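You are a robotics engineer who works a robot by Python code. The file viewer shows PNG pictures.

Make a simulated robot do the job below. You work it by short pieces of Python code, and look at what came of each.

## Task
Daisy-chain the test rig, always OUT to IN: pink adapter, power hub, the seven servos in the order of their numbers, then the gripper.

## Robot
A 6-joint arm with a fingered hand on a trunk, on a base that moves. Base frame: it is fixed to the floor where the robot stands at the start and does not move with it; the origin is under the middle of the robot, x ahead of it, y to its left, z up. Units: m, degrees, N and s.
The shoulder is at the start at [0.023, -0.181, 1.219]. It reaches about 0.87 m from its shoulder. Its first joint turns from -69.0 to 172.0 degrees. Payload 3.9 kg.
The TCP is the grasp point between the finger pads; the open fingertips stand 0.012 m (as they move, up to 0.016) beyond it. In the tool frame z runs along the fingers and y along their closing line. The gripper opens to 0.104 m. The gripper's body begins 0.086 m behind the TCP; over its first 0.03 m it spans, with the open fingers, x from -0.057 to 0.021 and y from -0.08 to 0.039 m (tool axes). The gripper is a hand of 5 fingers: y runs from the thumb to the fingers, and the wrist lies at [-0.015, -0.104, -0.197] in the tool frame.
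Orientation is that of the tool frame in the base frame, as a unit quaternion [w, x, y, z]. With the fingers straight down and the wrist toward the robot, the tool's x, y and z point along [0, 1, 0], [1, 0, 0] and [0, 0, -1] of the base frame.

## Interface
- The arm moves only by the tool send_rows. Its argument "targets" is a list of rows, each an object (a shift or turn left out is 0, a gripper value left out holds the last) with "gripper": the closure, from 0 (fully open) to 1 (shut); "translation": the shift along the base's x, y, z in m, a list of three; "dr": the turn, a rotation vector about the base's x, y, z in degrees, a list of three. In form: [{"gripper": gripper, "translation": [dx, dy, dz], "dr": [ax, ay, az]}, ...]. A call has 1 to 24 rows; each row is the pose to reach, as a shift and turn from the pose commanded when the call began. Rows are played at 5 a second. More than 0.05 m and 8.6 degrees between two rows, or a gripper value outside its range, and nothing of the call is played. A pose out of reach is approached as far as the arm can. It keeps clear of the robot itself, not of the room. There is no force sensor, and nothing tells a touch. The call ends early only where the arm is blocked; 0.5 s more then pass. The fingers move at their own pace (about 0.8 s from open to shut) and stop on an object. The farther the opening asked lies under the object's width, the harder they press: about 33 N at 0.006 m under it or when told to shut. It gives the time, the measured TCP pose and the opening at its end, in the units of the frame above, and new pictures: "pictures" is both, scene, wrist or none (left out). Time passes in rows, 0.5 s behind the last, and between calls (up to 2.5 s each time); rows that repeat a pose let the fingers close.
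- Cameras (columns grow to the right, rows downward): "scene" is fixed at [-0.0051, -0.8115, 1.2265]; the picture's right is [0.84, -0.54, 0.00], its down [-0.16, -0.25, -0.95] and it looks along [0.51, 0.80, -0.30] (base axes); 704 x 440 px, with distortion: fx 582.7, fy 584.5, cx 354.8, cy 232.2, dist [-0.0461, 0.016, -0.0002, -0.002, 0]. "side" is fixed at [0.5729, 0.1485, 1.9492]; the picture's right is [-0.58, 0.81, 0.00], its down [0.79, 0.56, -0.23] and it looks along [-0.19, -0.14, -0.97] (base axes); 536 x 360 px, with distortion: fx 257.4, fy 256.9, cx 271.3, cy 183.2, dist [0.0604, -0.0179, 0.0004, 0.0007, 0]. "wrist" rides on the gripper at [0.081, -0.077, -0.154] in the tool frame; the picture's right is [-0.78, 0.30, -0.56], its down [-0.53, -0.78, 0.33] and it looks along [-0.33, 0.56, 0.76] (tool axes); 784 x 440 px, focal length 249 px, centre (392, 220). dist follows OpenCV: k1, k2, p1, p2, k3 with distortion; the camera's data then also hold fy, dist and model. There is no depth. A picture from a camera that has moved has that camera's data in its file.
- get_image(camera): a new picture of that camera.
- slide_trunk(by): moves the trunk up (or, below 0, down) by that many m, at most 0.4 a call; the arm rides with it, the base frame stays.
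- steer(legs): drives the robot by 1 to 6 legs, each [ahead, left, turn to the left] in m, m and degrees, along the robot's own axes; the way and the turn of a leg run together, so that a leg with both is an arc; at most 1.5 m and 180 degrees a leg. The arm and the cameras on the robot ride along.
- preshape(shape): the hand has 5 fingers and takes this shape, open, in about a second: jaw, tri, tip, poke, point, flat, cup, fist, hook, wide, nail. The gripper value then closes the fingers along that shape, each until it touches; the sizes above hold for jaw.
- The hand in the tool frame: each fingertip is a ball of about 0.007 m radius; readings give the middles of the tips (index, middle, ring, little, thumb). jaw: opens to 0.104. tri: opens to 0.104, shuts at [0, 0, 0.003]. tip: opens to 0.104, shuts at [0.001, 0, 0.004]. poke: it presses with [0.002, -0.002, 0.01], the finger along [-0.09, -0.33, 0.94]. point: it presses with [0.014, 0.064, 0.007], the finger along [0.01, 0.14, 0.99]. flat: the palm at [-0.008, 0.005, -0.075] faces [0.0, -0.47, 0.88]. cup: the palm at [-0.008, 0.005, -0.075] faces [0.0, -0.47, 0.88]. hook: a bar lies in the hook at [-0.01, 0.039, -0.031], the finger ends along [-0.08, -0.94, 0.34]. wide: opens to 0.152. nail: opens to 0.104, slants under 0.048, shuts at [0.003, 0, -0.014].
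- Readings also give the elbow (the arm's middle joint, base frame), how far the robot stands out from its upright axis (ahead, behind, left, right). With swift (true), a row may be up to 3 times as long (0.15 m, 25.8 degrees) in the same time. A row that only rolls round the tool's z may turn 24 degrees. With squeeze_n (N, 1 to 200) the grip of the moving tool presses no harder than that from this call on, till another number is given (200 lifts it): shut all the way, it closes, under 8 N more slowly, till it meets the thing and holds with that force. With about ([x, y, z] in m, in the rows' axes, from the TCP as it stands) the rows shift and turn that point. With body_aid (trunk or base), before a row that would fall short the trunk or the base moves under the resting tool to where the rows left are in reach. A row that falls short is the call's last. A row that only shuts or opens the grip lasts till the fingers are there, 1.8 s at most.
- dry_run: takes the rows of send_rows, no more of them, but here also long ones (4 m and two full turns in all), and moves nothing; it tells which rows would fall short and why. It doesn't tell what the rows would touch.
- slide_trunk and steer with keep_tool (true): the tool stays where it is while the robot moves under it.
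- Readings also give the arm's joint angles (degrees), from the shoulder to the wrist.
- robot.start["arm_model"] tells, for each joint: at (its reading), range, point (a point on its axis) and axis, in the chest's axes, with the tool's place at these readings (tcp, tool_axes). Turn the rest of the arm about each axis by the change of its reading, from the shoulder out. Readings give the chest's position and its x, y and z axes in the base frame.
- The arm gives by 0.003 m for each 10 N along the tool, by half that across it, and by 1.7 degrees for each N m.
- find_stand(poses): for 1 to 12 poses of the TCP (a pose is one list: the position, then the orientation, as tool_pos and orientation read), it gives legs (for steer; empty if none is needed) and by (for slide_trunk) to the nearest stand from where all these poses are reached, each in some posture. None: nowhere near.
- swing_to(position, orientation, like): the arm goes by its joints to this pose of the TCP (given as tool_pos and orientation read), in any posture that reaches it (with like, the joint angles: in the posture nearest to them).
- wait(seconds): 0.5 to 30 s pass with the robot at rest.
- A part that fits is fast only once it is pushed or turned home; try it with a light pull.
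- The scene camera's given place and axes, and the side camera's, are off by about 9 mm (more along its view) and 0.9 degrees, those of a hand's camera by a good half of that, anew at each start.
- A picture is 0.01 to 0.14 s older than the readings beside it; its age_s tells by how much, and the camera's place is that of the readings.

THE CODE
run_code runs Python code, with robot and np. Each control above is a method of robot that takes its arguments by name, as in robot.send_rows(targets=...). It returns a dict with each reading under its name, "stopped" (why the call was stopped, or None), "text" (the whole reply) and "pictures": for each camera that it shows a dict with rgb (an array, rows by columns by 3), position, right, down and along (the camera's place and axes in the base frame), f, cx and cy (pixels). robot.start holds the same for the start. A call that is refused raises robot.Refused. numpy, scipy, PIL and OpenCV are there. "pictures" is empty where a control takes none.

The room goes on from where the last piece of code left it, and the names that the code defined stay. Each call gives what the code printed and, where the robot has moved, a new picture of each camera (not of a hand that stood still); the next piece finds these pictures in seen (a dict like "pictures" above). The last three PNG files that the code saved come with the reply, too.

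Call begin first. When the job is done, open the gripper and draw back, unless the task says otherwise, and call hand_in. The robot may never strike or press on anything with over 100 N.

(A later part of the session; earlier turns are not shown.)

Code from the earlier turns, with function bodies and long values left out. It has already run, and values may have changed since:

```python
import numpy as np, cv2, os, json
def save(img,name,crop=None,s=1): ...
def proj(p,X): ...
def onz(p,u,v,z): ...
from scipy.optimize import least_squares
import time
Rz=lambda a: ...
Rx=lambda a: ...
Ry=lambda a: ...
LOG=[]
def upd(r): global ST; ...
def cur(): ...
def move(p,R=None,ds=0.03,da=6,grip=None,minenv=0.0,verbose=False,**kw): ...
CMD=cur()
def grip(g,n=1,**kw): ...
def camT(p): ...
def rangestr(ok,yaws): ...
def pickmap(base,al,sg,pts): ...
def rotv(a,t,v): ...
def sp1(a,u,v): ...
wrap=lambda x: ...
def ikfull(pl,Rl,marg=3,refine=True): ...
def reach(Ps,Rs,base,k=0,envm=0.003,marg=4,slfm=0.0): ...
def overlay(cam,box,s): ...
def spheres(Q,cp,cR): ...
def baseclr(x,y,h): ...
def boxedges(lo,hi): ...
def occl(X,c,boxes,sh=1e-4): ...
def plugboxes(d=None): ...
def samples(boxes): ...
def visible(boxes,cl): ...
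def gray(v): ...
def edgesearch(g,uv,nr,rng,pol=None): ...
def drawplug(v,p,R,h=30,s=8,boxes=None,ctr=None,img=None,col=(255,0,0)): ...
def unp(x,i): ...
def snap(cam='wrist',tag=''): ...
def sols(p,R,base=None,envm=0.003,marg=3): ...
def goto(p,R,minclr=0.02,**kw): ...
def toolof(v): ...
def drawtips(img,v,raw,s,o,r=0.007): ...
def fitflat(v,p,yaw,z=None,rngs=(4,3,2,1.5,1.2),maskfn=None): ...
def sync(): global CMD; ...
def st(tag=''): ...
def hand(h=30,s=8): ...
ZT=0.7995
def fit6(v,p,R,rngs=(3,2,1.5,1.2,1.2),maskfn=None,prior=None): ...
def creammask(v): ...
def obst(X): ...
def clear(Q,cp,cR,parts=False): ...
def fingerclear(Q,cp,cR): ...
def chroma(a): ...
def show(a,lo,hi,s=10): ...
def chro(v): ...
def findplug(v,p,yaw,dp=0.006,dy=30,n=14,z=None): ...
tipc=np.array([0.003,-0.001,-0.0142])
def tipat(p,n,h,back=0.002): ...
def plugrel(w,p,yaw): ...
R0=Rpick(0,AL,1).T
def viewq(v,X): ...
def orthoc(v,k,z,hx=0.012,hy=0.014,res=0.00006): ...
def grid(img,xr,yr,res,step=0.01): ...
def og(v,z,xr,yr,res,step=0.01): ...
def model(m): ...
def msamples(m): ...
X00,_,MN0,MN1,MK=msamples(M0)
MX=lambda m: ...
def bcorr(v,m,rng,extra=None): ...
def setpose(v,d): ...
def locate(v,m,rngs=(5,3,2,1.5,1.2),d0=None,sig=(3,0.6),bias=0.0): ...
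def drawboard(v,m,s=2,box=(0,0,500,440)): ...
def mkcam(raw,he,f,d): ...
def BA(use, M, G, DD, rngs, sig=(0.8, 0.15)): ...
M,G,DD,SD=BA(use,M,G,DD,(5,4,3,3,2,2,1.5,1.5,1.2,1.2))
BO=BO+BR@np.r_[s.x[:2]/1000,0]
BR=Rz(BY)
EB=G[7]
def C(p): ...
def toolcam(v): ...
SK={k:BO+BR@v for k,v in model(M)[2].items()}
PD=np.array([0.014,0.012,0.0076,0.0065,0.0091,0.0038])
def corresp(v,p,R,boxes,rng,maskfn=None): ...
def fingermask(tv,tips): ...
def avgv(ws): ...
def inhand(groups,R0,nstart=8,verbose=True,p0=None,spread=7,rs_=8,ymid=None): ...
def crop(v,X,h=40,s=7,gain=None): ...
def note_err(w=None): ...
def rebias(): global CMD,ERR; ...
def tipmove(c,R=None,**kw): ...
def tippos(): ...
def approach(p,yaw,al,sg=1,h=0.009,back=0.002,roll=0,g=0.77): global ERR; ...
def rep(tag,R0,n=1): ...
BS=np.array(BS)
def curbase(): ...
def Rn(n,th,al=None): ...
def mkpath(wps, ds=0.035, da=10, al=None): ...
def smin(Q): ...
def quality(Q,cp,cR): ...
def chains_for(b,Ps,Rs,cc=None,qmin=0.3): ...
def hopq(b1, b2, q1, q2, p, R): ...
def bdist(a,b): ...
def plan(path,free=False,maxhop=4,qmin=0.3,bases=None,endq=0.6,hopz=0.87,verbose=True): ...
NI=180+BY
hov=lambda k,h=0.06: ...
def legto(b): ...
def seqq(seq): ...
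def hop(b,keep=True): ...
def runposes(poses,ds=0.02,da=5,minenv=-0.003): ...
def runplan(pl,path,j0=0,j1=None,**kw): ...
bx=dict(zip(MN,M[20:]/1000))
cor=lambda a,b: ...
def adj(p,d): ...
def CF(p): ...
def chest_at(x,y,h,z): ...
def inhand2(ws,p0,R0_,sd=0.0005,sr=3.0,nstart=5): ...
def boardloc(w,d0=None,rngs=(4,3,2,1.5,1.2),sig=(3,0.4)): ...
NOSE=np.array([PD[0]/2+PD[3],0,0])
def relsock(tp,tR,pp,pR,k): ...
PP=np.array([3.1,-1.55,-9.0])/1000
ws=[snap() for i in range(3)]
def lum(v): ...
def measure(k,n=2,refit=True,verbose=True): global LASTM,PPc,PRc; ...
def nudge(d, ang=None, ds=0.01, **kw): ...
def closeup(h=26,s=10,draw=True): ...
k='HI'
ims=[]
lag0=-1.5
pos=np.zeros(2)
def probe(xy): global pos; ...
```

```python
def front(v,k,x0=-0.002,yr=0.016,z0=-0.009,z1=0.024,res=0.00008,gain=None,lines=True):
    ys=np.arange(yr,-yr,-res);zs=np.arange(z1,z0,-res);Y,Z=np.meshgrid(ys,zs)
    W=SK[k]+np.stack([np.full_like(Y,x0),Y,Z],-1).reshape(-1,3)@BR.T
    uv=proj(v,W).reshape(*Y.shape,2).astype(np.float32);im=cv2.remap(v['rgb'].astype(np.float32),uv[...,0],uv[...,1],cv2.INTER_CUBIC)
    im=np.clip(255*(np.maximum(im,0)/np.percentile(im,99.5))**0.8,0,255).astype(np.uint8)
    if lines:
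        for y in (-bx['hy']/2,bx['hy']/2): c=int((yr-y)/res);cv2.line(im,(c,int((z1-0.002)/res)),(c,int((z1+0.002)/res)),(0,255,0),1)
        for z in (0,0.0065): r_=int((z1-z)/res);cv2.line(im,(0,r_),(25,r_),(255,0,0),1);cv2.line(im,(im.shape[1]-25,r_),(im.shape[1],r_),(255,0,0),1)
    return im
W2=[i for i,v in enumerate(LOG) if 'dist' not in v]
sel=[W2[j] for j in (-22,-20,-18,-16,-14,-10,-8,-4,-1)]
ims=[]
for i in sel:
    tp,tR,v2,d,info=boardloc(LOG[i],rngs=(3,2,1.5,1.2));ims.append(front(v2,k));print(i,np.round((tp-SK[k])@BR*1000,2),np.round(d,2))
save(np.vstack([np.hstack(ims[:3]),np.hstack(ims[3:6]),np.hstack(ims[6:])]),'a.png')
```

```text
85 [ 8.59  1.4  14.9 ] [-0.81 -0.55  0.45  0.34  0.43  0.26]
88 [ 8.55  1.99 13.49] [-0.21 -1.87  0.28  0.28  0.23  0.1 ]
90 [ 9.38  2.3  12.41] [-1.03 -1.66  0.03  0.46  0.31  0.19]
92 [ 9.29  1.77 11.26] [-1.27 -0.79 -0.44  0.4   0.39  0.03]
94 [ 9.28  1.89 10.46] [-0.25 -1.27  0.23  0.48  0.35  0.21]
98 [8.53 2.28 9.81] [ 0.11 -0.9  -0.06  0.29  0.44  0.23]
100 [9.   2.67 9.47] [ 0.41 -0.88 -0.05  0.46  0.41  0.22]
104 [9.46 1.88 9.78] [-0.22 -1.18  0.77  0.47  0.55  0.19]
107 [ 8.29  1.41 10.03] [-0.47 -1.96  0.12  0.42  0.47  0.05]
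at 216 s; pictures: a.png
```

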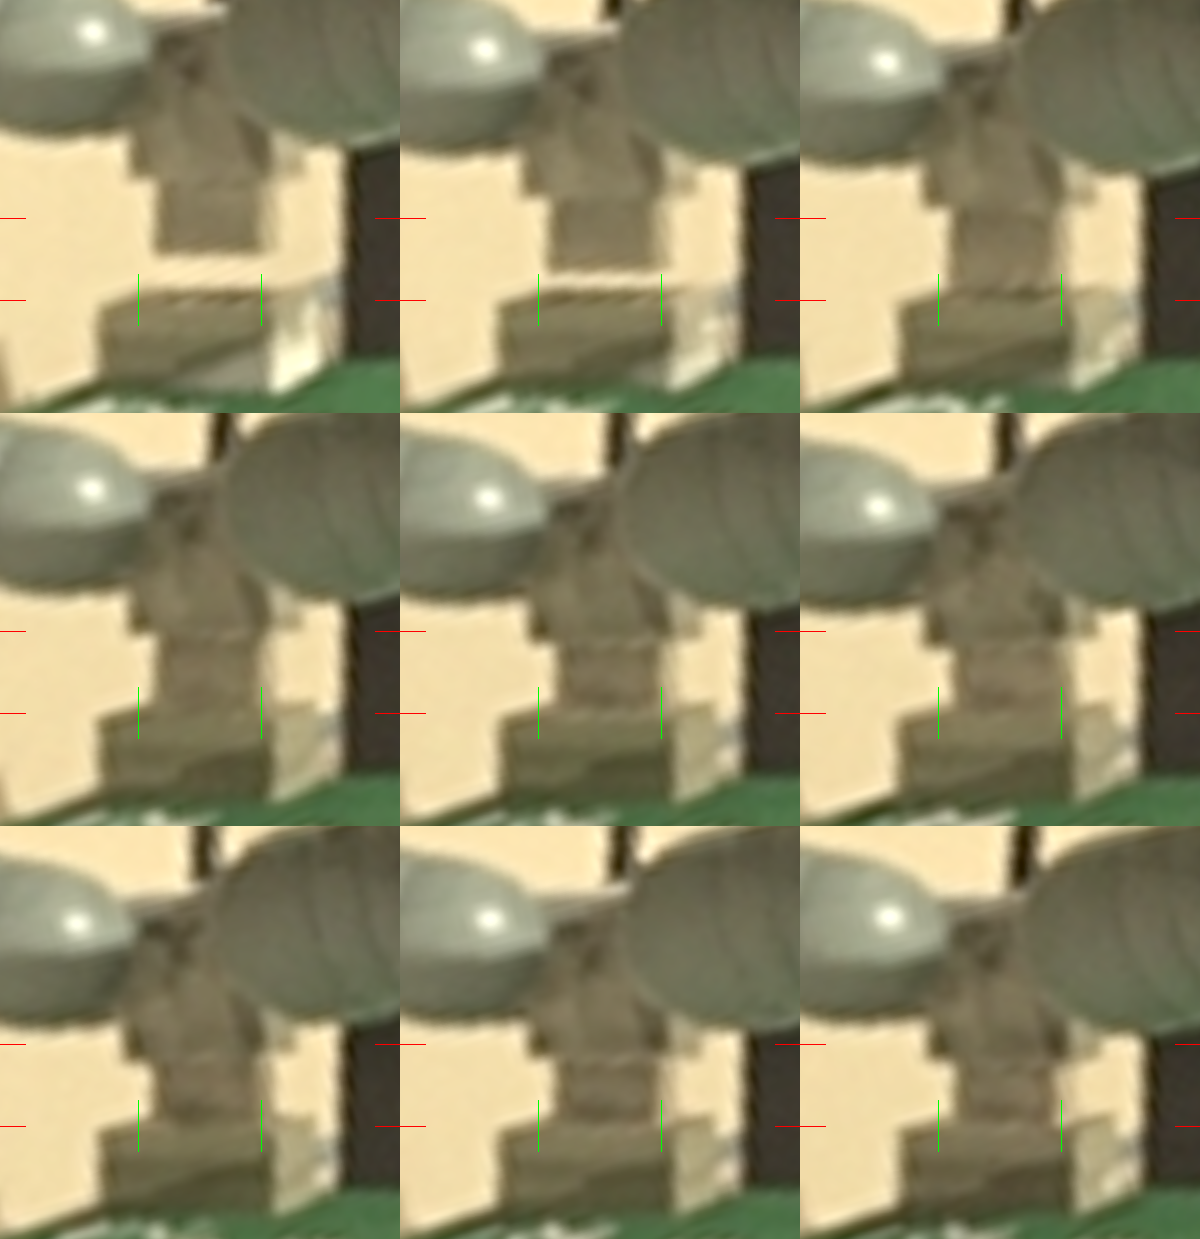

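```python
def locate(v,m,rngs=(5,3,2,1.5,1.2),d0=None,sig=(3,0.6),bias=0.0,dm=None):
    d=np.zeros(6) if d0 is None else d0.copy();gray(v);v['_s']=np.sqrt(v['_g']+10)*20;Xw=BO+MX(m)@BR.T
    sg=np.array([sig[0]]*3+[sig[1]]*3,float) if len(sig)==2 else np.array(sig,float);dm=np.zeros(6) if dm is None else dm
    for rng in rngs:
        idx,t,nr,w,pol=bcorr(setpose(v,d),m,rng)
        dep=(Xw[idx]-v['position'])@v['along'];err=np.where((MK[idx]=='dev')|(MK[idx]=='board'),0.0005,0.00012)
        w=w*0.3/np.hypot(0.3,err*250/dep)
        f=lambda d:np.r_[w*(((proj(setpose(v,d),Xw[idx])-t)*nr).sum(1)-bias*pol),(d-dm)/sg*0.45]
        s=least_squares(f,d,loss='soft_l1' if rng>2.5 else 'cauchy',f_scale=0.3*rng);d=s.x
    r=s.fun[:-6]/np.maximum(w,1e-6);return d,np.sum(w*np.exp(-0.5*(r/0.4)**2)),w.sum(),s
DM=np.array([1.0,-1.0,0.2,0,0,0])
def boardloc(w,d0=None,rngs=(4,3,2,1.5,1.2),sig=(0.9,0.9,0.8,0.08,0.08,0.15)):
    v=C(w);d,sc1,sw,s=locate(v,M,rngs,DM.copy(),sig,EB,DM);v2=setpose(v,d)
    c,Rc=camT(v2);tv=toolcam(w);ct,Rt=camT(tv);R=Rc@Rt.T;cov=np.linalg.inv(s.jac.T@s.jac)*0.45**2
    return c-R@ct,R,v2,d,(round(sc1),round(sw),np.round(np.sqrt(np.diag(cov)),2))
for i in W2[-30:-20:2]+sel[1:4]:
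    tp,tR,v2,d,info=boardloc(LOG[i],rngs=(3,2,1.5,1.2));print(i,np.round((tp-SK[k])@BR*1000,2),np.round(d,2),info)
nudge([1.2,0,0]);nudge([0,0,5.0]);r,a=measure(k,3);st()
save(front(LASTM['v'],k),'a.png')
```

```text
77 [ 6.06  1.21 68.41] [ 1.03 -0.93  0.21  0.01 -0.   -0.08] (62, 83, array([0.3 , 0.1 , 0.15, 0.07, 0.06, 0.07]))
79 [10.81  2.05 48.05] [-0.56 -0.51 -0.68  0.04  0.4   0.03] (31, 41, array([0.36, 0.12, 0.19, 0.12, 0.2 , 0.1 ]))
81 [ 7.53  1.72 24.95] [-0.47 -0.96 -0.66  0.03  0.41  0.04] (27, 36, array([0.47, 0.11, 0.18, 0.1 , 0.19, 0.11]))
83 [ 9.59  2.24 18.64] [-1.17 -0.38  0.81  0.    0.03  0.03] (20, 27, array([0.53, 0.12, 0.24, 0.08, 0.1 , 0.11]))
85 [ 8.96  1.47 15.3 ] [-0.41 -0.48  0.76  0.01  0.01  0.13] (17, 22, array([0.76, 0.14, 0.26, 0.08, 0.08, 0.15]))
88 [ 9.05  2.1  13.54] [ 0.3  -1.77  0.29  0.01  0.02  0.  ] (17, 22, array([0.8 , 0.16, 0.25, 0.08, 0.09, 0.1 ]))
90 [ 9.65  2.38 12.6 ] [-0.73 -1.58  0.13  0.01  0.    0.09] (16, 20, array([0.95, 0.18, 0.27, 0.08, 0.08, 0.13]))
92 [ 9.09  1.8  11.76] [-1.45 -0.77 -0.03  0.   -0.    0.02] (16, 20, array([0.79, 0.15, 0.24, 0.08, 0.08, 0.11]))
rel [0.69 1.26 2.39] ang [ 3.9 -3.6 -0.2] | tool-CMD [-1.53 -0.53 -0.86] (17, 22) [0.66 0.13 0.24] | plug 37 [ 0.4 -0.7  0.8 -0.7  3.7 -3.7]
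 dp [-1.4  0.8 -0. ] w 0.0051 [0.0043, 0.0093, -0.0129] [0.0043, -0.013, -0.0148]
at 217 s; pictures: scene, wrist, side, a.png
```

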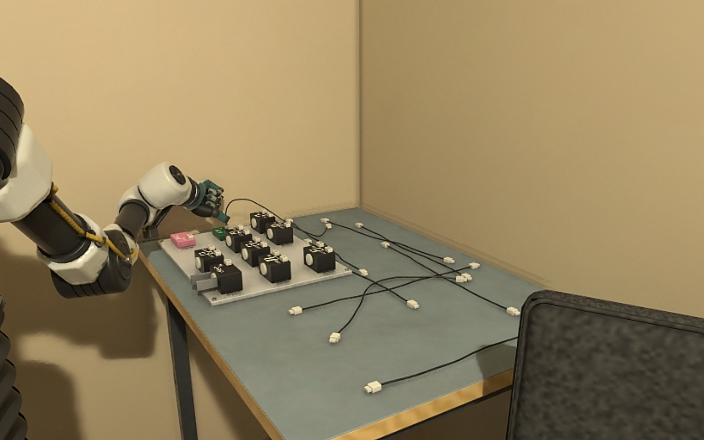

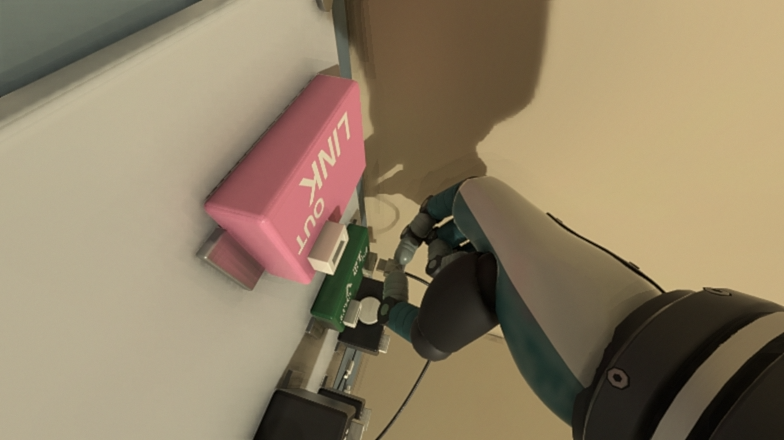

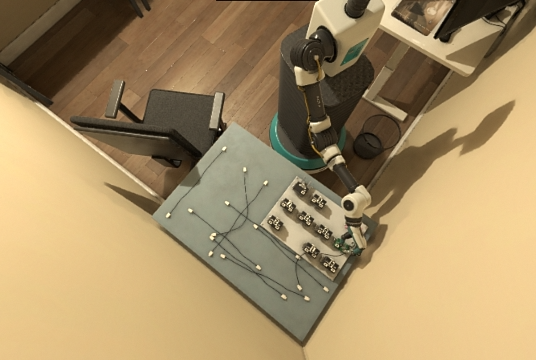

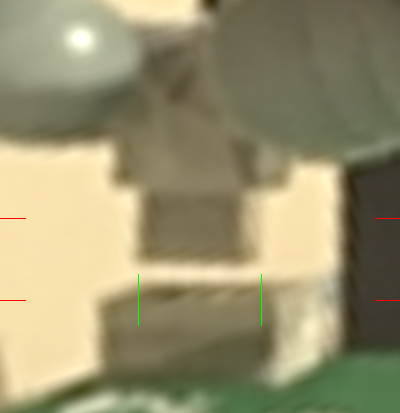

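```python
def raydir():
    m=LASTM;d=(SK[m['k']]-m['v']['position'])@BR;return d[1]/d[0]
def xest():
    # nose x from the commanded pose plus mean bias, which is steadier than one picture
    p,R=CMD;return ((p+R@(PPc+PRc@NOSE)-SK[LASTM['k']])@BR*1000)[0]+XB
XB=-1.3
def align(k,t,z=2.0,lat=0.0,tol=0.2,n=3):
    for i in range(n):
        r=LASTM['r'];tn=raydir();e=r[1]-r[0]*tn-lat;dx=t-xest()
        if i>0 and abs(e)<tol: break
        nudge([dx,dx*tn-e,z-r[2]]);measure(k,1,verbose=False)
    r=LASTM['r'];return r[1]-r[0]*raydir()-lat
def peck(k,t,depth=2.6,lat=0.0):
    e=align(k,t,lat=lat);z0=LASTM['r'][2];l0=((LASTM['tp']-CMD[0])*1000)[2];a0=LASTM['a'].copy();x0=LASTM['r'][0]
    nudge([0,0,-z0-depth],ds=0.0016);r,a=measure(k,1,verbose=False);lag=((LASTM['tp']-CMD[0])*1000)[2]-l0
    print(f't {t:.1f} x {x0:.2f} lat {e:.2f} ang {np.round(a0,1)} -> z {r[2]:.2f} lag {lag:.2f} lat {r[1]-r[0]*raydir():.2f} ang {np.round(a,1)}')
    return r[2],lag,z0+depth
ims=[]
for t in (0,-0.7,0.7,-1.4,1.4,-2.1,2.1):
    z,lag,dz=peck(k,t);ims.append(front(LASTM['v'],k,res=0.0001))
    if z<-2.2 and lag<0.6: print('IN?');break
    nudge([0,0,dz]);measure(k,1,verbose=False)
while len(ims)<8: ims.append(ims[-1]*0)
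save(np.vstack([np.hstack(ims[:4]),np.hstack(ims[4:])]),'a.png')
```

```text
t 0.0 x 0.54 lat 0.30 ang [ 4.7 -4.2 -0.5] -> z -0.91 lag 1.64 lat -0.05 ang [-0.8  0.3  5.7]
t -0.7 x -0.69 lat 0.17 ang [ 3.7 -1.5 -1.3] -> z -0.08 lag 2.81 lat 0.13 ang [ 3.1  0.3 -0.8]
t 0.7 x 1.87 lat 1.57 ang [-0.5 -5.1  5.3] -> z 0.25 lag 2.31 lat 1.86 ang [-2.4 -1.2  2.9]
t -1.4 x -1.35 lat 1.14 ang [4.  0.1 9.9] -> z -0.08 lag 1.65 lat 1.05 ang [4.2 0.1 5.5]
t 1.4 x 2.01 lat 0.16 ang [ 5.3 -1.2  5. ] -> z -0.03 lag 2.14 lat -0.72 ang [ 2.  -1.6  5.3]
t -2.1 x -2.92 lat 0.14 ang [ 0.7  0.2 14.1] -> z -1.07 lag 0.93 lat -0.26 ang [ 2.9  0.9 -0.7]
t 2.1 x 3.56 lat -0.65 ang [ 5.  -3.6 -0.3] -> z -0.30 lag 2.27 lat -1.17 ang [ 0.3 -0.5  1.9]
at 240 s; pictures: scene, wrist, side, a.png
```

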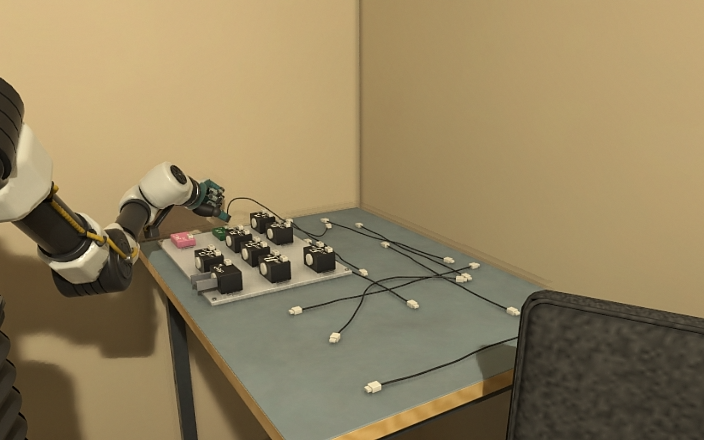

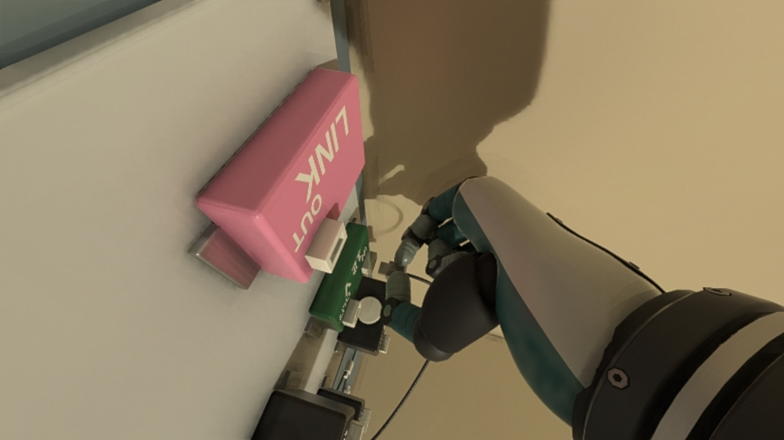

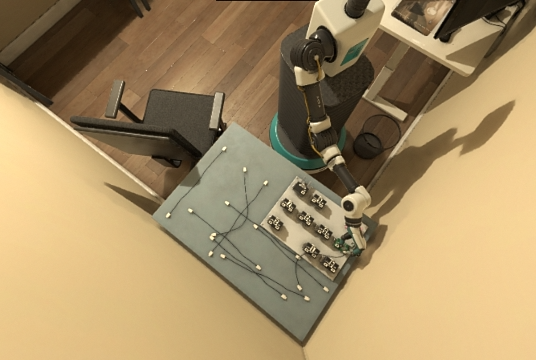

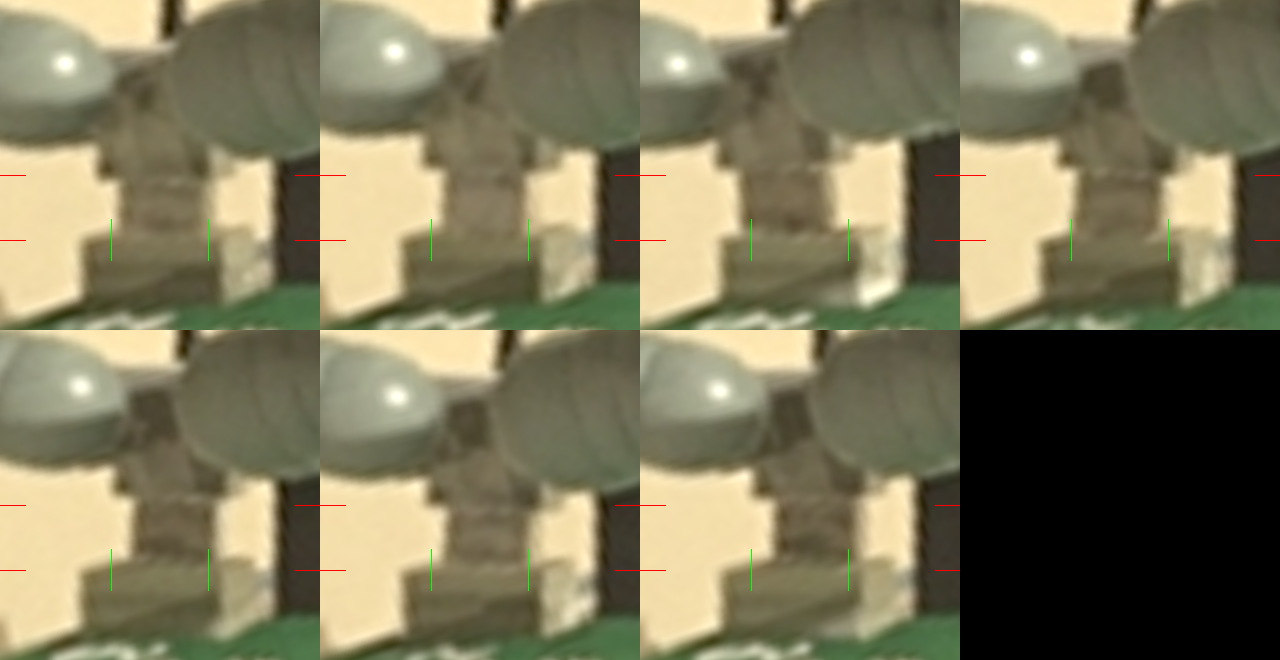

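```python
nudge([-2,-1,12]);st()
ws2=[snap() for i in range(4)]
best,tv=inhand(ws2,R0,nstart=16,spread=14,rs_=25,p0=PP)
tv0=toolcam(avgv(ws))
def handview(tv,h=24,s=12):
    im,o=crop(tv,np.array([0.005,-0.002,-0.007]),h,s);im=(255*(im/255)**0.75).astype(np.uint8)
    return cv2.warpAffine(im,cv2.getRotationMatrix2D((h*s,h*s),105,1),im.shape[:2])
save(np.hstack([handview(tv0),handview(tv)]),'a.png');save(np.hstack([drawplug(tv,*b[1:],h=22,s=10) for b in best[:3]]),'b.png')
save(snap('scene'),'c.png',(190,180,260,250),10)
```

```text
dp [-1.4 -0.  -1.1] w 0.0038 [0.0038, 0.0082, -0.013] [0.002, -0.0131, -0.0153]
   36.1 p [-0.57 -0.72 -4.46] mid [-4.2  0.1  9.5] rpy [-9.5 11.8  0.4]
   33.4 p [-2.67  1.21 -0.1 ] mid [-2.6 -0.1 15.3] rpy [-15.    0.    4.7]
   32.9 p [-1.77  0.3  -2.08] mid [-4.5 -0.  12.4] rpy [-12.8   9.4   1.1]
   32.1 p [-2.17  0.53 -1.21] mid [-4.5 -0.1 13.5] rpy [-13.1   8.5   1.3]
at 241 s; pictures: scene, wrist, side, a.png, b.png, c.png
```

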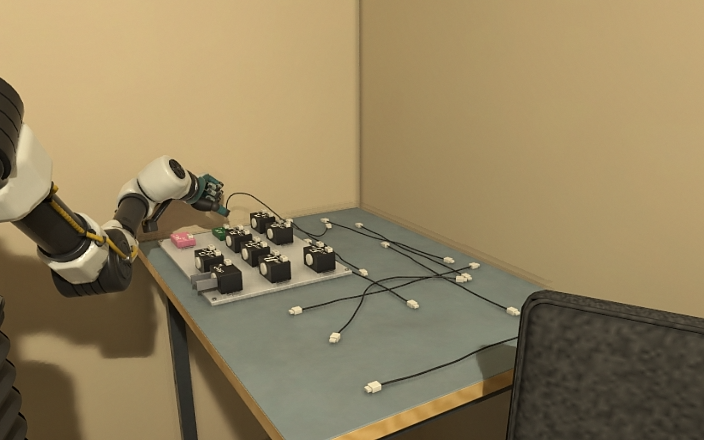

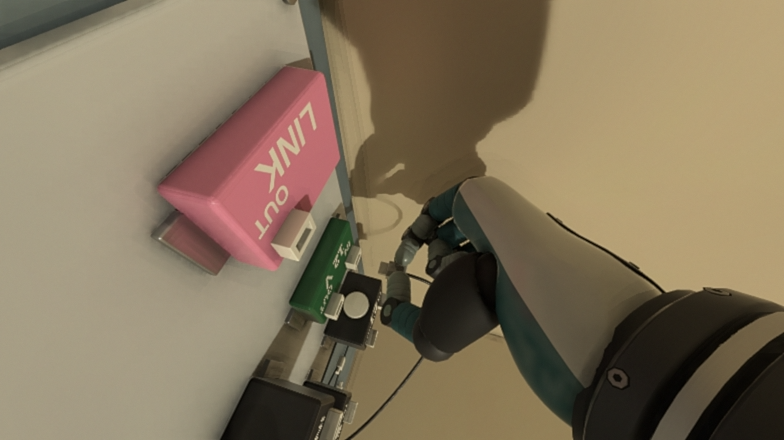

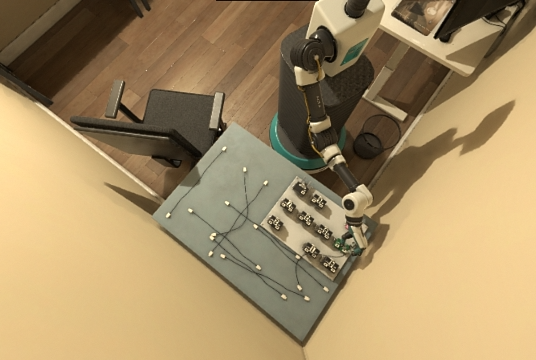

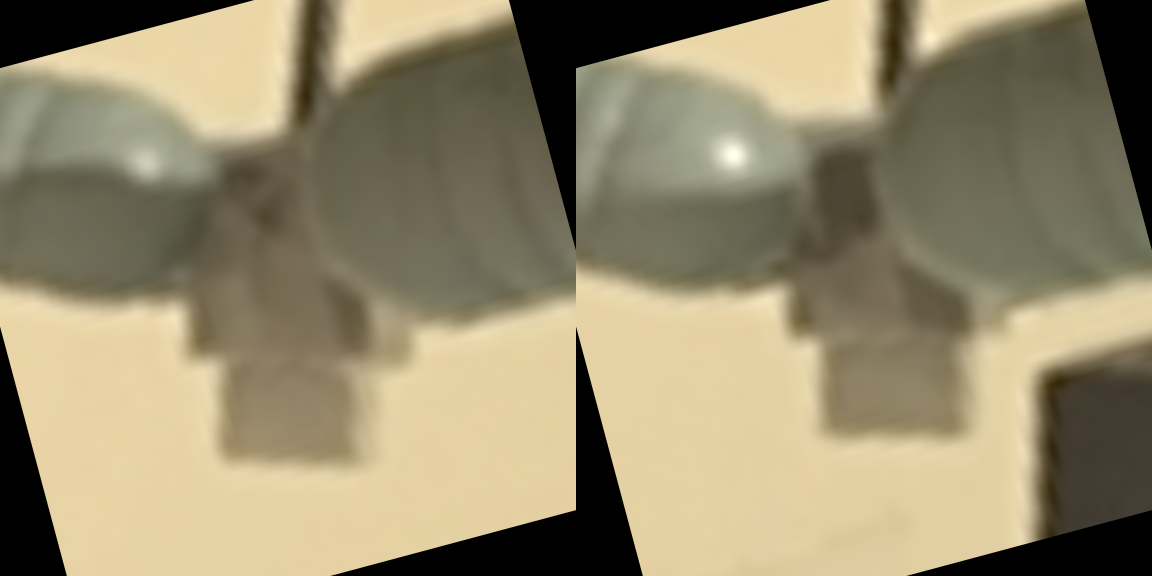

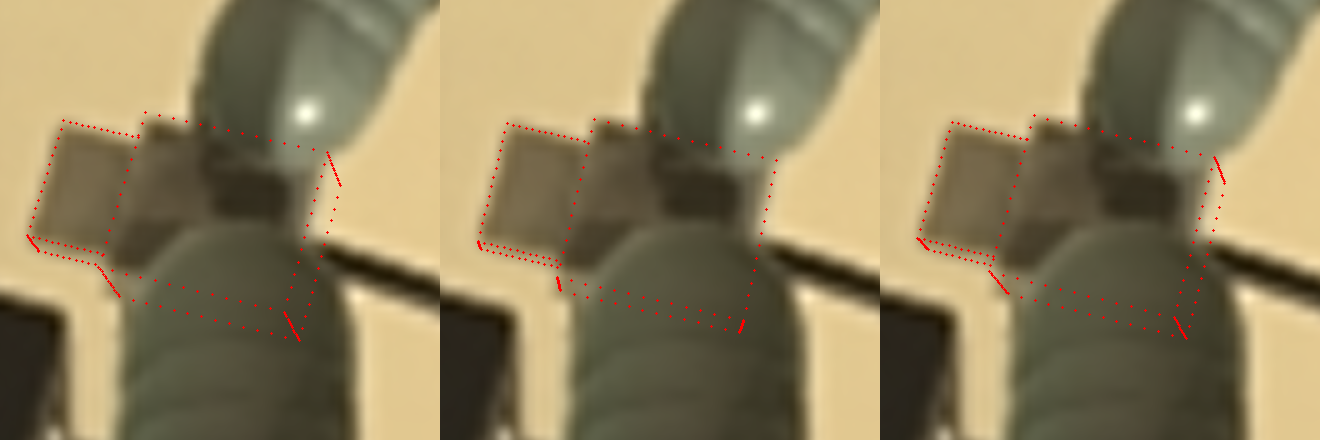

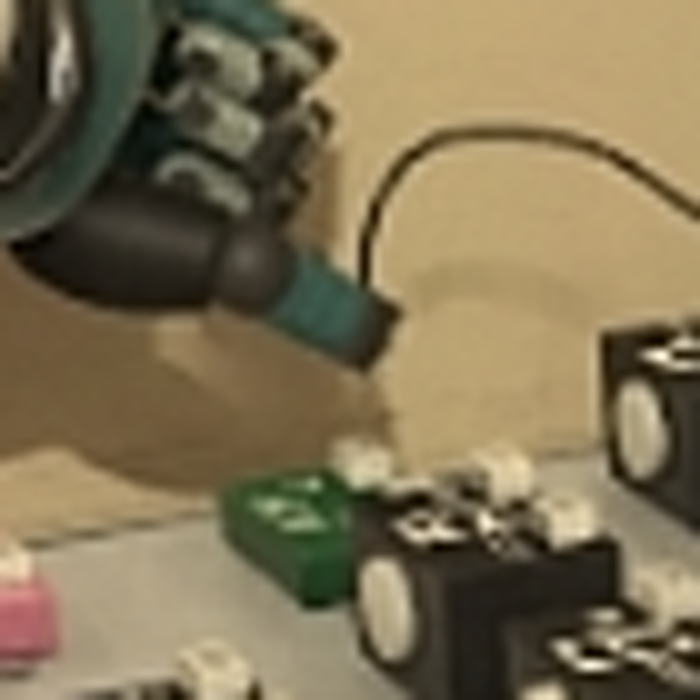

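```python
sync();c0=tippos()
wp=[[*c0,NI,90],[0.43,0.39,0.93,NI,90],[0.50,0.33,1.03,NI,75],[0.57,0.30,1.13,175,60],[0.60,0.16,1.14,150,50],[0.62,0.06,1.13,120,45],[0.635,0.10,1.06,100,35],[0.64,0.24,0.93,95,10],[0.64,0.30,0.85,92,0],[0.64,0.31,0.809,92,0]]
path=mkpath(wp);t=time.time();pl=plan(path);print(time.time()-t)
print([(j,np.round(path[j][0]+path[j][1]@tipc,2).tolist()) for j in range(0,len(path),3)])
```

```text
cover [359 385 396 415 404 419 469 489 549 533 511 480 501 497 492 477 474 451 415 413 427 436 440 452 433 404 397 404 405 358 345 321 303 258 236]
hop 1 102 93 reach 34 of 34
hop 2 700 105 reach 34 of 34
base [-0.22 -0.09 67.6   1.15] poses 0 9 u 1.3 [ 46.   8.  61. -27. -43. -34.] [ 74.  29.  60.  14. -81. -50.]
base [-0.12 -0.02 54.8   1.33] poses 9 26 u 1.3 [ 41.  11.  80.   7. -72. -47.] [ 38.  28.  63.   7. -68.  39.]
base [-0.08 -0.07 50.82  1.17] poses 26 34 u 1.22 [ 56.  17.  78.  -2. -94.  36.] [ 55.   7.  39.  -5. -43.  58.]
23.142905473709106
[(0, [0.42, 0.42, 0.86]), (3, [0.43, 0.39, 0.93]), (6, [0.48, 0.34, 1.01]), (9, [0.53, 0.32, 1.08]), (12, [0.58, 0.27, 1.13]), (15, [0.59, 0.19, 1.14]), (18, [0.61, 0.11, 1.13]), (21, [0.62, 0.07, 1.11]), (24, [0.64, 0.12, 1.04]), (27, [0.64, 0.19, 0.97]), (30, [0.64, 0.26, 0.9]), (33, [0.64, 0.3, 0.83])]
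at 241 s; pictures: none, as the robot has not moved
```

```python
runplan(pl,path,0,20);st();upd(robot.wait(seconds=1.5))
```

```text
hop to [-0.12  -0.021 55.     1.333] want [-0.124 -0.02  54.802  1.33 ] u 0.94 tool moved [-0.1  0.5 -2. ] q [ 41.  11.  80.   6. -72. -46.]
 dp [-0.4 -2.1  1.7] w 0.0037 [0.0024, 0.0082, -0.0133] [0.0018, -0.0132, -0.0148]
at 259 s; pictures: scene, wrist, side
```

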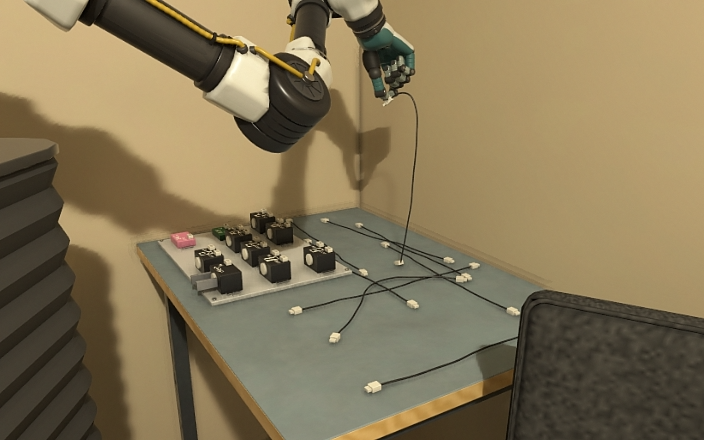

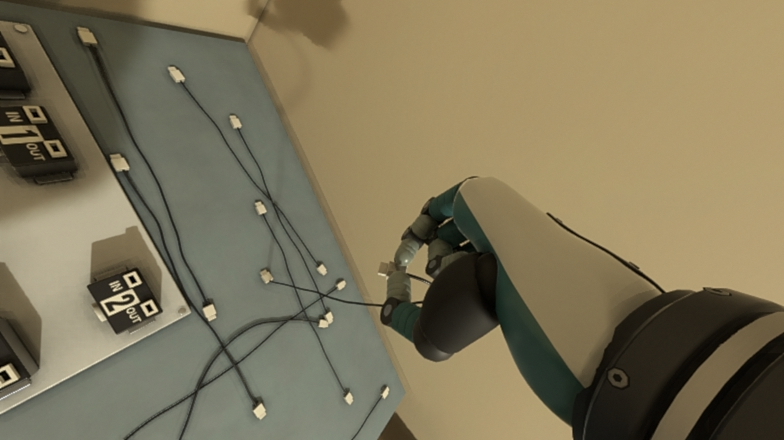

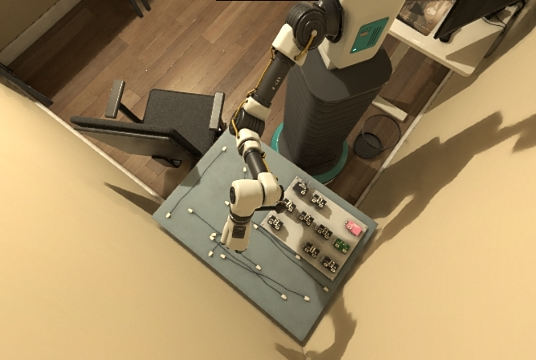

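```python
runplan(pl,path,20,31)
R=Rn(92,0)
tipmove([0.632,0.345,0.85],R,ds=0.015);tipmove([0.632,0.34,0.825],ds=0.012)
im1=rep('before set',R0)[0]
tipmove([0.632,0.34,ZT+0.012],ds=0.005,minenv=-0.012);im2=rep('low',R0)[0]
grip(0.77,2);tipmove([0.632,0.34,ZT+0.035],minenv=-0.012)
w=snap();p,yaw,scr=findplug(C(w),[0.632,0.343,ZT],92);print(p,yaw,scr)
save(np.hstack([im1,im2,drawplug(C(w),p,Rz(yaw),h=22,s=7)]),'a.png')
```

```text
hop to [-0.087 -0.074 50.6    1.169] want [-0.082 -0.074 50.818  1.17 ] u 0.94 tool moved [ 2.5 -1.3  4.7] q [ 57.  17.  77.  -2. -94.  35.]
before set dp [-0.4 -0.   0.3] w 0.0038 [0.0038, 0.0081, -0.0128] [0.0041, -0.0127, -0.0146]
   fit 24.3 p [ 2.26 -2.47 -8.19] mid [-1.7 -1.6  5.3] rpy [-14.5   2.   -1.7] px [395.97 270.45]
low dp [-0.5  0.4  2.2] w 0.0038 [0.0038, 0.0081, -0.0128] [0.0041, -0.0127, -0.0146]
   fit 30.5 p [ 0.77 -1.55 -5.15] mid [-1.6  0.1  9. ] rpy [-3.7 -1.6 -3.6] px [395.51 271.05]
[0.6331 0.3486 0.8033] 100.43240432389182 23.46227744281665
at 276 s; pictures: scene, wrist, side, a.png
```

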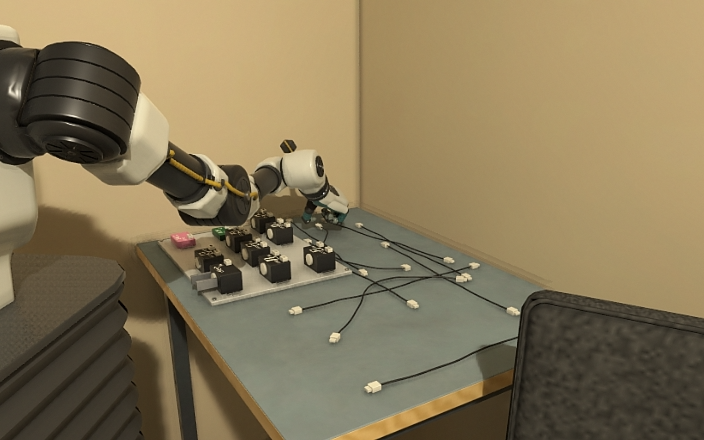

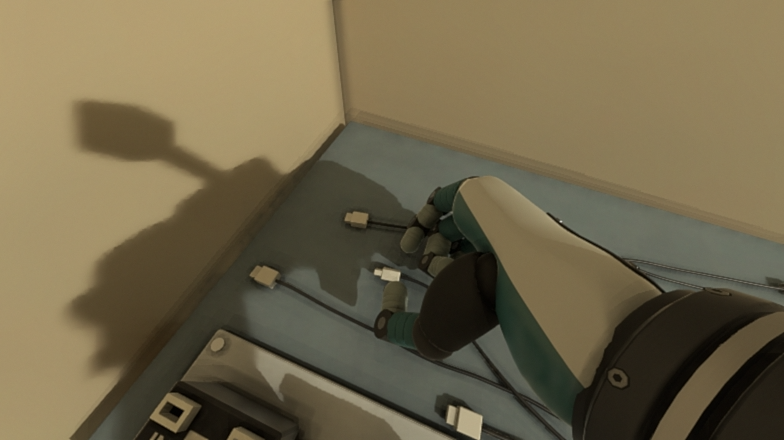

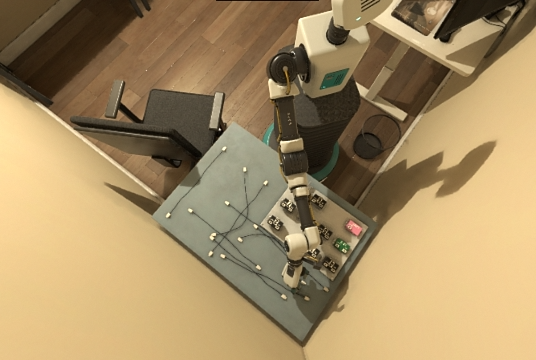

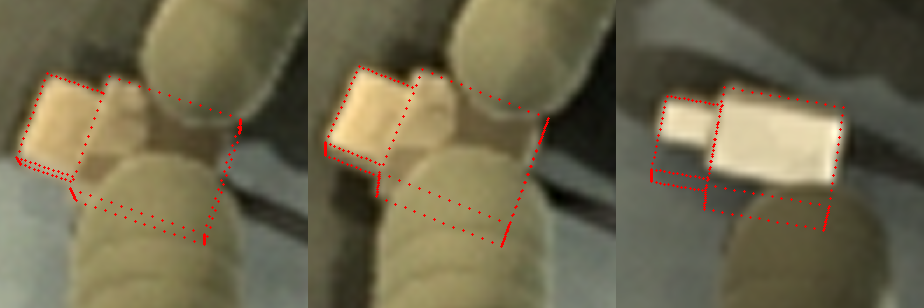

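```python
def fitlie(v,p,yaw,roll=0,rngs=(4,3,2,1.5,1.2,1.0),freeroll=False):
    B=plugboxes();X=list(samples(B))[0];x=np.array([p[0],p[1],yaw,roll,0],float)
    def pose(x):
        r=np.radians(x[3]);return np.array([x[0],x[1],ZT+(PD[2]*abs(np.cos(r))+PD[1]*abs(np.sin(r)))/2]),Rz(x[2])@Ry(x[4])@Rx(x[3])
    for rng in rngs:
        idx,t,nr,w=corresp(v,*pose(x),B,rng)
        def f(x):
            p_,R_=pose(x);return np.r_[w*((proj(v,p_+X[idx]@R_.T)-t)*nr).sum(1),(x[3]-roll)*(0.02 if freeroll and rng<2.5 else 5),x[4]*(0.05 if freeroll and rng<2.5 else 5)]
        s=least_squares(f,x,loss='soft_l1',f_scale=0.3,x_scale=[1e-3,1e-3,5,5,5]);x=s.x
    score=np.sum(w*np.exp(-0.5*(s.fun[:-2]/np.maximum(w,1e-6)/0.4)**2))
    return (*pose(x),score,x)
tipmove([0.627,0.335,ZT+0.05]);w=avgv([snap() for i in range(2)]);ims=[]
for roll in (90,70,110):
    c=[fitlie(C(w),p+[dx,0,0],yaw,roll,freeroll=True) for dx in (-0.003,0,0.003)];p_,R_,s_,x=max(c,key=lambda c:c[2]);print(round(s_,1),x)
    ims.append(drawplug(C(w),p_,R_,h=20,s=12))
save(np.hstack(ims),'a.png')
```

```text
29.8 [ 0.6347  0.3481 97.4415 70.316  -1.2702]
29.6 [ 0.6347  0.3481 97.2619 69.4546 -0.8449]
34.4 [  0.6376   0.349  101.63   107.3459  -3.0674]
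at 277 s; pictures: scene, wrist, side, a.png
```

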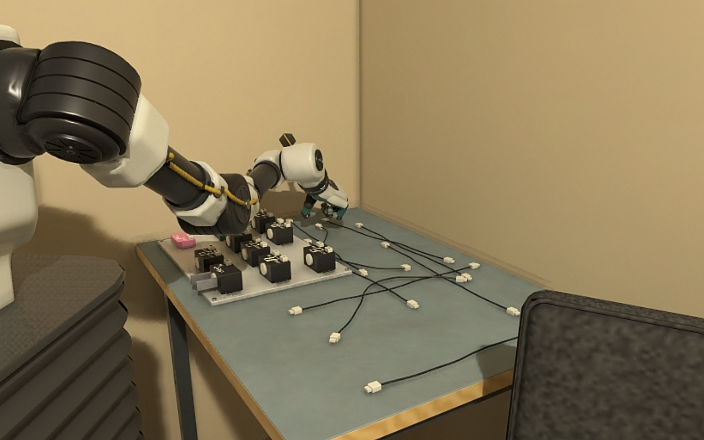

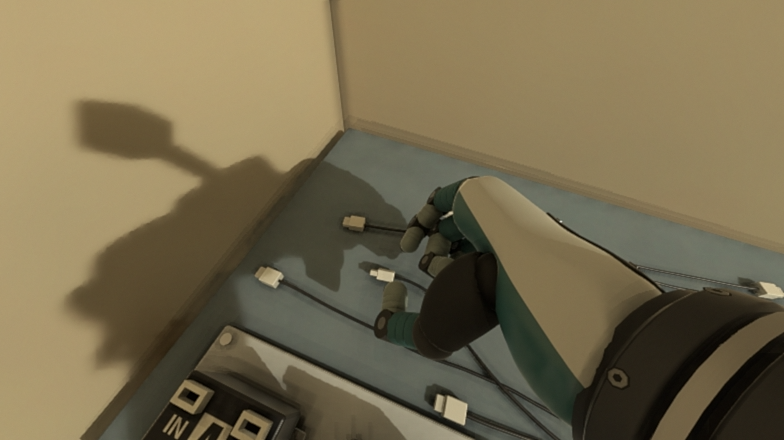

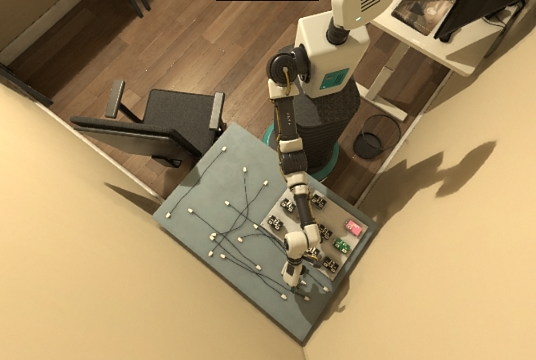

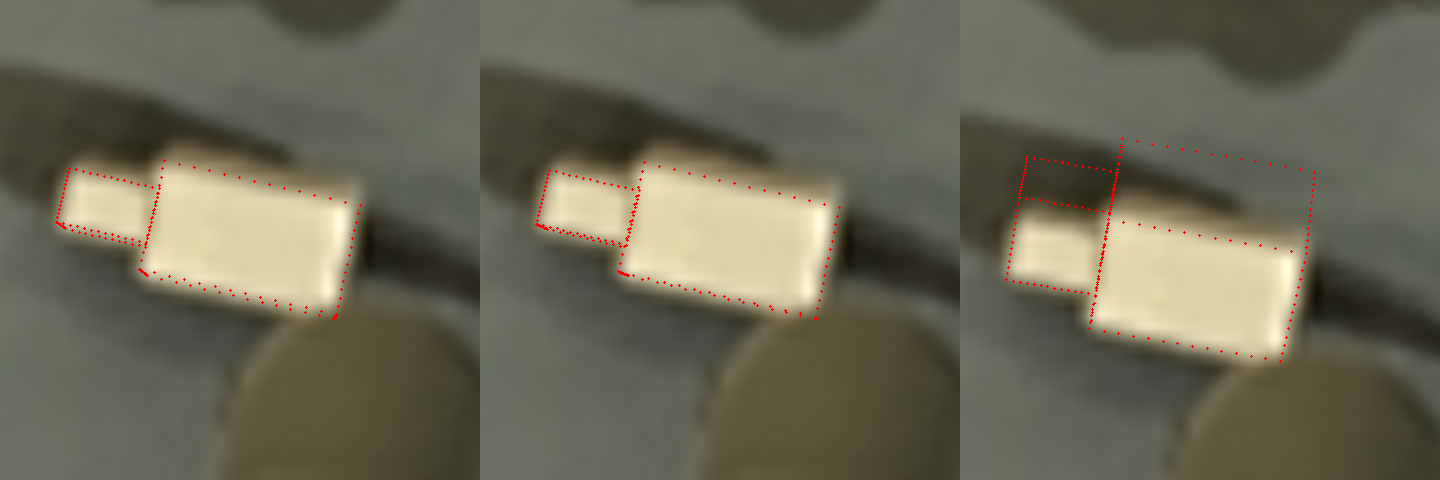

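```python
p,yaw,scr=findplug(C(w),onz(C(w),354,223,ZT+0.006),98);print(p,yaw,scr)
print(np.round(sols(tipat(p,Rz(yaw)[:,0],0.009)-Rn(yaw,0)@tipc,Rn(yaw,0))))
tipmove(tipat(p,Rz(yaw)[:,0],0.04),Rn(yaw,0),verbose=True)
p,yaw=approach(p,yaw,32)
ims=[rep('before',R0)[0]]
grip(0.85,3,squeeze_n=5);st('near')
move(CMD[0]+[0,0,-0.0015],minenv=-0.03);ims.append(rep('pressed',R0)[0])
grip(1.0,4,squeeze_n=12);ims.append(rep('closed',R0)[0])
move(CMD[0]+[0,0,0.005],ds=0.002,minenv=-0.03);upd(robot.wait(seconds=2));ims.append(rep('lift',R0)[0])
save(np.hstack(ims),'a.png')
```

```text
[0.6774 0.3938 0.8033] 101.01082380386043 59.287288268455676
[]
n=3 ikerr=0.2546 env=0.049 self=0.085 maxdq=29 qend=[ 79.   6.   2.   4. -28.  43.]
n=3 ikerr=0.2546 env=0.049 self=0.085 maxdq=29 qend=[ 79.   6.   2.   4. -28.  43.]
Traceback (most recent call last):
  File "code74", line 4, in <module>
    tipmove(tipat(p,Rz(yaw)[:,0],0.04),Rn(yaw,0),verbose=True)
    ~~~~~~~^^^^^^^^^^^^^^^^^^^^^^^^^^^^^^^^^^^^^^^^^^^^^^^^^^^
  File "code50", line 16, in tipmove
    return move(np.array(c)-R@tipc,R,**kw)
  File "code10", line 49, in move
    if e>2e-3 or en<minenv or dq>45: check(poses); raise RuntimeError('check failed')
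                                                   ^^^^^^^^^^^^^^^^^^^^^^^^^^^^^^^^^^
RuntimeError: check failed
at 277 s; pictures: none, as the robot has not moved
```

```python
BSK=BS
def nearbases(rad=0.45,n=500,seed=0):
    b0=curbase();rs=np.random.RandomState(seed);out=[]
    while len(out)<n:
        b=np.r_[b0[:3]+rs.randn(3)*[0.08,0.08,14],rs.choice([b0[3]]*3+[1.33,1.25,1.17])]
        if baseclr(*b[:3])>0.025: out.append(b)
    return np.array(out)
pI=p.copy();yI=yaw;c0=tippos();n=Rz(yI)[:,0]
path=mkpath([[*c0,92,0],[*(c0+[0,0,0.04]),92,0],[*tipat(pI,n,0.07),yI,0],[*tipat(pI,n,0.035),yI,0],[*tipat(pI,n,0.009),yI,0]])
pl=plan(path,bases=nearbases(),hopz=0.83)
runplan(pl,path,0,len(path)-2)
p,yaw=approach(pI,yI,32)
ims=[rep('before',R0)[0]]
grip(0.85,3,squeeze_n=5);st('near')
move(CMD[0]+[0,0,-0.0015],minenv=-0.03);ims.append(rep('pressed',R0)[0])
grip(1.0,4,squeeze_n=12);ims.append(rep('closed',R0)[0])
move(CMD[0]+[0,0,0.005],ds=0.002,minenv=-0.03);upd(robot.wait(seconds=2));ims.append(rep('lift',R0)[0])
save(np.hstack(ims),'a.png')
```

```text
cover [238 269 297 233 181 109  89  68]
hop 1 148 146 reach 7 of 7
base [-0.09 -0.07 50.6   1.17] poses 0 1 u 1.3 [ 57.   5.  43.  -7. -49.  60.] [ 58.   5.  46.  -6. -52.  59.]
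base [-0.06 -0.06 76.08  1.17] poses 1 7 u 1.14 [ 19.  45.  86.  16. -63.  86.] [ 43.  36.  46.  21. -43.  55.]
hop to [-0.062 -0.061 76.1    1.17 ] want [-0.065 -0.058 76.076  1.17 ] u 0.94 tool moved [ 0.7 -2.8  0.8] q [ 18.  46.  87.  16. -64.  87.]
plug [0.6764 0.3926 0.8033] 99.8 spread [0.32 0.1  0.  ] scores [34, 37, 40] bias [ 0.   1.  -1.3]
down dp [1.6 0.  0.4] w 0.0248 [0.002, 0.0184, -0.0132] [0.0014, -0.02, -0.0155]
before dp [1.6 0.  0.4] w 0.0248 [0.002, 0.0184, -0.0132] [0.0014, -0.02, -0.0155]
   fit 53.2 p [ 0.74 -1.02 -7.47] mid [-2.8 -0.2  6.3] rpy [0.2 0.  0.5] px [397.58 269.84]
near dp [ 1.2 -0.2  0.2] w 0.0152 [0.003, 0.0149, -0.0135] [0.0024, -0.0152, -0.0152]
pressed dp [ 1.3 -0.3  1.5] w 0.0165 [0.0026, 0.0149, -0.0147] [0.0025, -0.016, -0.0155]
   fit 49.0 p [ 1.83 -0.37 -8.35] mid [-3.   0.3  6.1] rpy [ 1.   0.5 -0.1] px [397.38 268.11]
closed dp [ 1.2 -0.2  1.5] w 0.0081 [0.0026, 0.0097, -0.0134] [0.0035, -0.0133, -0.0155]
   fit 36.2 p [ 2.5  -0.78 -9.54] mid [-2.2  1.2  4.4] rpy [1.5 1.5 2.2] px [397.47 267.85]
lift dp [-0.1 -1.3  0.3] w 0.0078 [0.0029, 0.0097, -0.0135] [0.0032, -0.0126, -0.0147]
   fit 32.9 p [ 2.57 -0.82 -9.28] mid [-2.2  0.4  4.3] rpy [-4.3  1.2  2.1] px [397.16 267.93]
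at 294 s; pictures: scene, wrist, side, a.png
```

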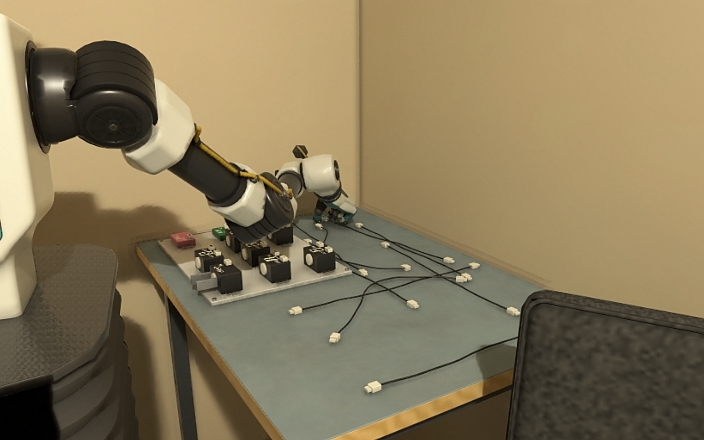

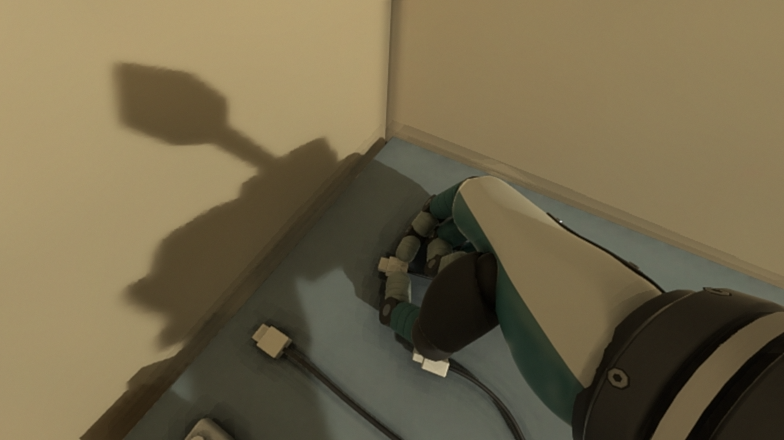

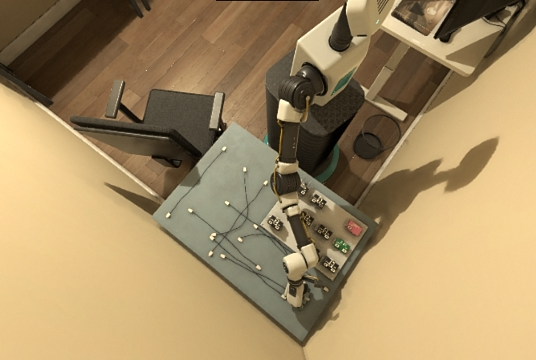

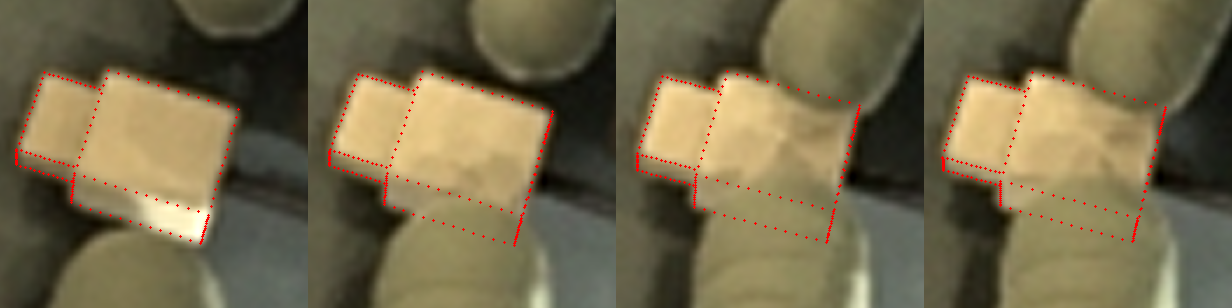

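```python
move(CMD[0]+[0,0,-0.0035],ds=0.002,minenv=-0.03);grip(0.85,3);st('open')
move(CMD[0]+[0,0,-0.003],ds=0.0015,minenv=-0.03);ims=[rep('pressed',R0)[0]]
grip(1.0,4,squeeze_n=15);ims.append(rep('closed',R0)[0])
move(CMD[0]+[0,0,0.0065],ds=0.002,minenv=-0.03);ims.append(rep('lift',R0,2)[0])
grip(1.0,3,squeeze_n=12);upd(robot.wait(seconds=3));im,pp,pR=rep('12N',R0,3);ims.append(im)
save(np.hstack(ims),'a.png')
```

```text
open dp [-0.1 -1.5 -0.1] w 0.0154 [0.0026, 0.0155, -0.0134] [0.003, -0.0161, -0.016]
pressed dp [0.5 0.6 2.2] w 0.0157 [0.0026, 0.0155, -0.0134] [0.003, -0.0161, -0.016]
   fit 47.8 p [ 1.69 -0.52 -7.69] mid [-2.9 -0.1  6.5] rpy [0.6 1.1 1.6] px [396.95 268.56]
closed dp [0.6 0.9 1.9] w 0.0086 [0.0031, 0.0104, -0.0136] [0.0028, -0.0118, -0.0161]
   fit 36.7 p [ 2.46  0.09 -9.14] mid [-2.8  0.9  5. ] rpy [0.3 2.9 1. ] px [397.53 266.92]
lift dp [-0.1 -1.  -1.4] w 0.0083 [0.0031, 0.0104, -0.0136] [0.0028, -0.0118, -0.0161]
   fit 34.8 p [ 2.73 -0.41 -9.68] mid [-2.7  0.7  4.4] rpy [3.  1.7 3.5] px [397.48 267.2 ]
12N dp [ 0.  -1.1 -1.6] w 0.0083 [0.0039, 0.0103, -0.0143] [0.003, -0.012, -0.0155]
   fit 36.2 p [ 2.84 -0.09 -8.98] mid [-2.7  0.6  5.3] rpy [-2.3  1.2  1.4] px [396.92 266.93]
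at 302 s; pictures: scene, wrist, side, a.png
```

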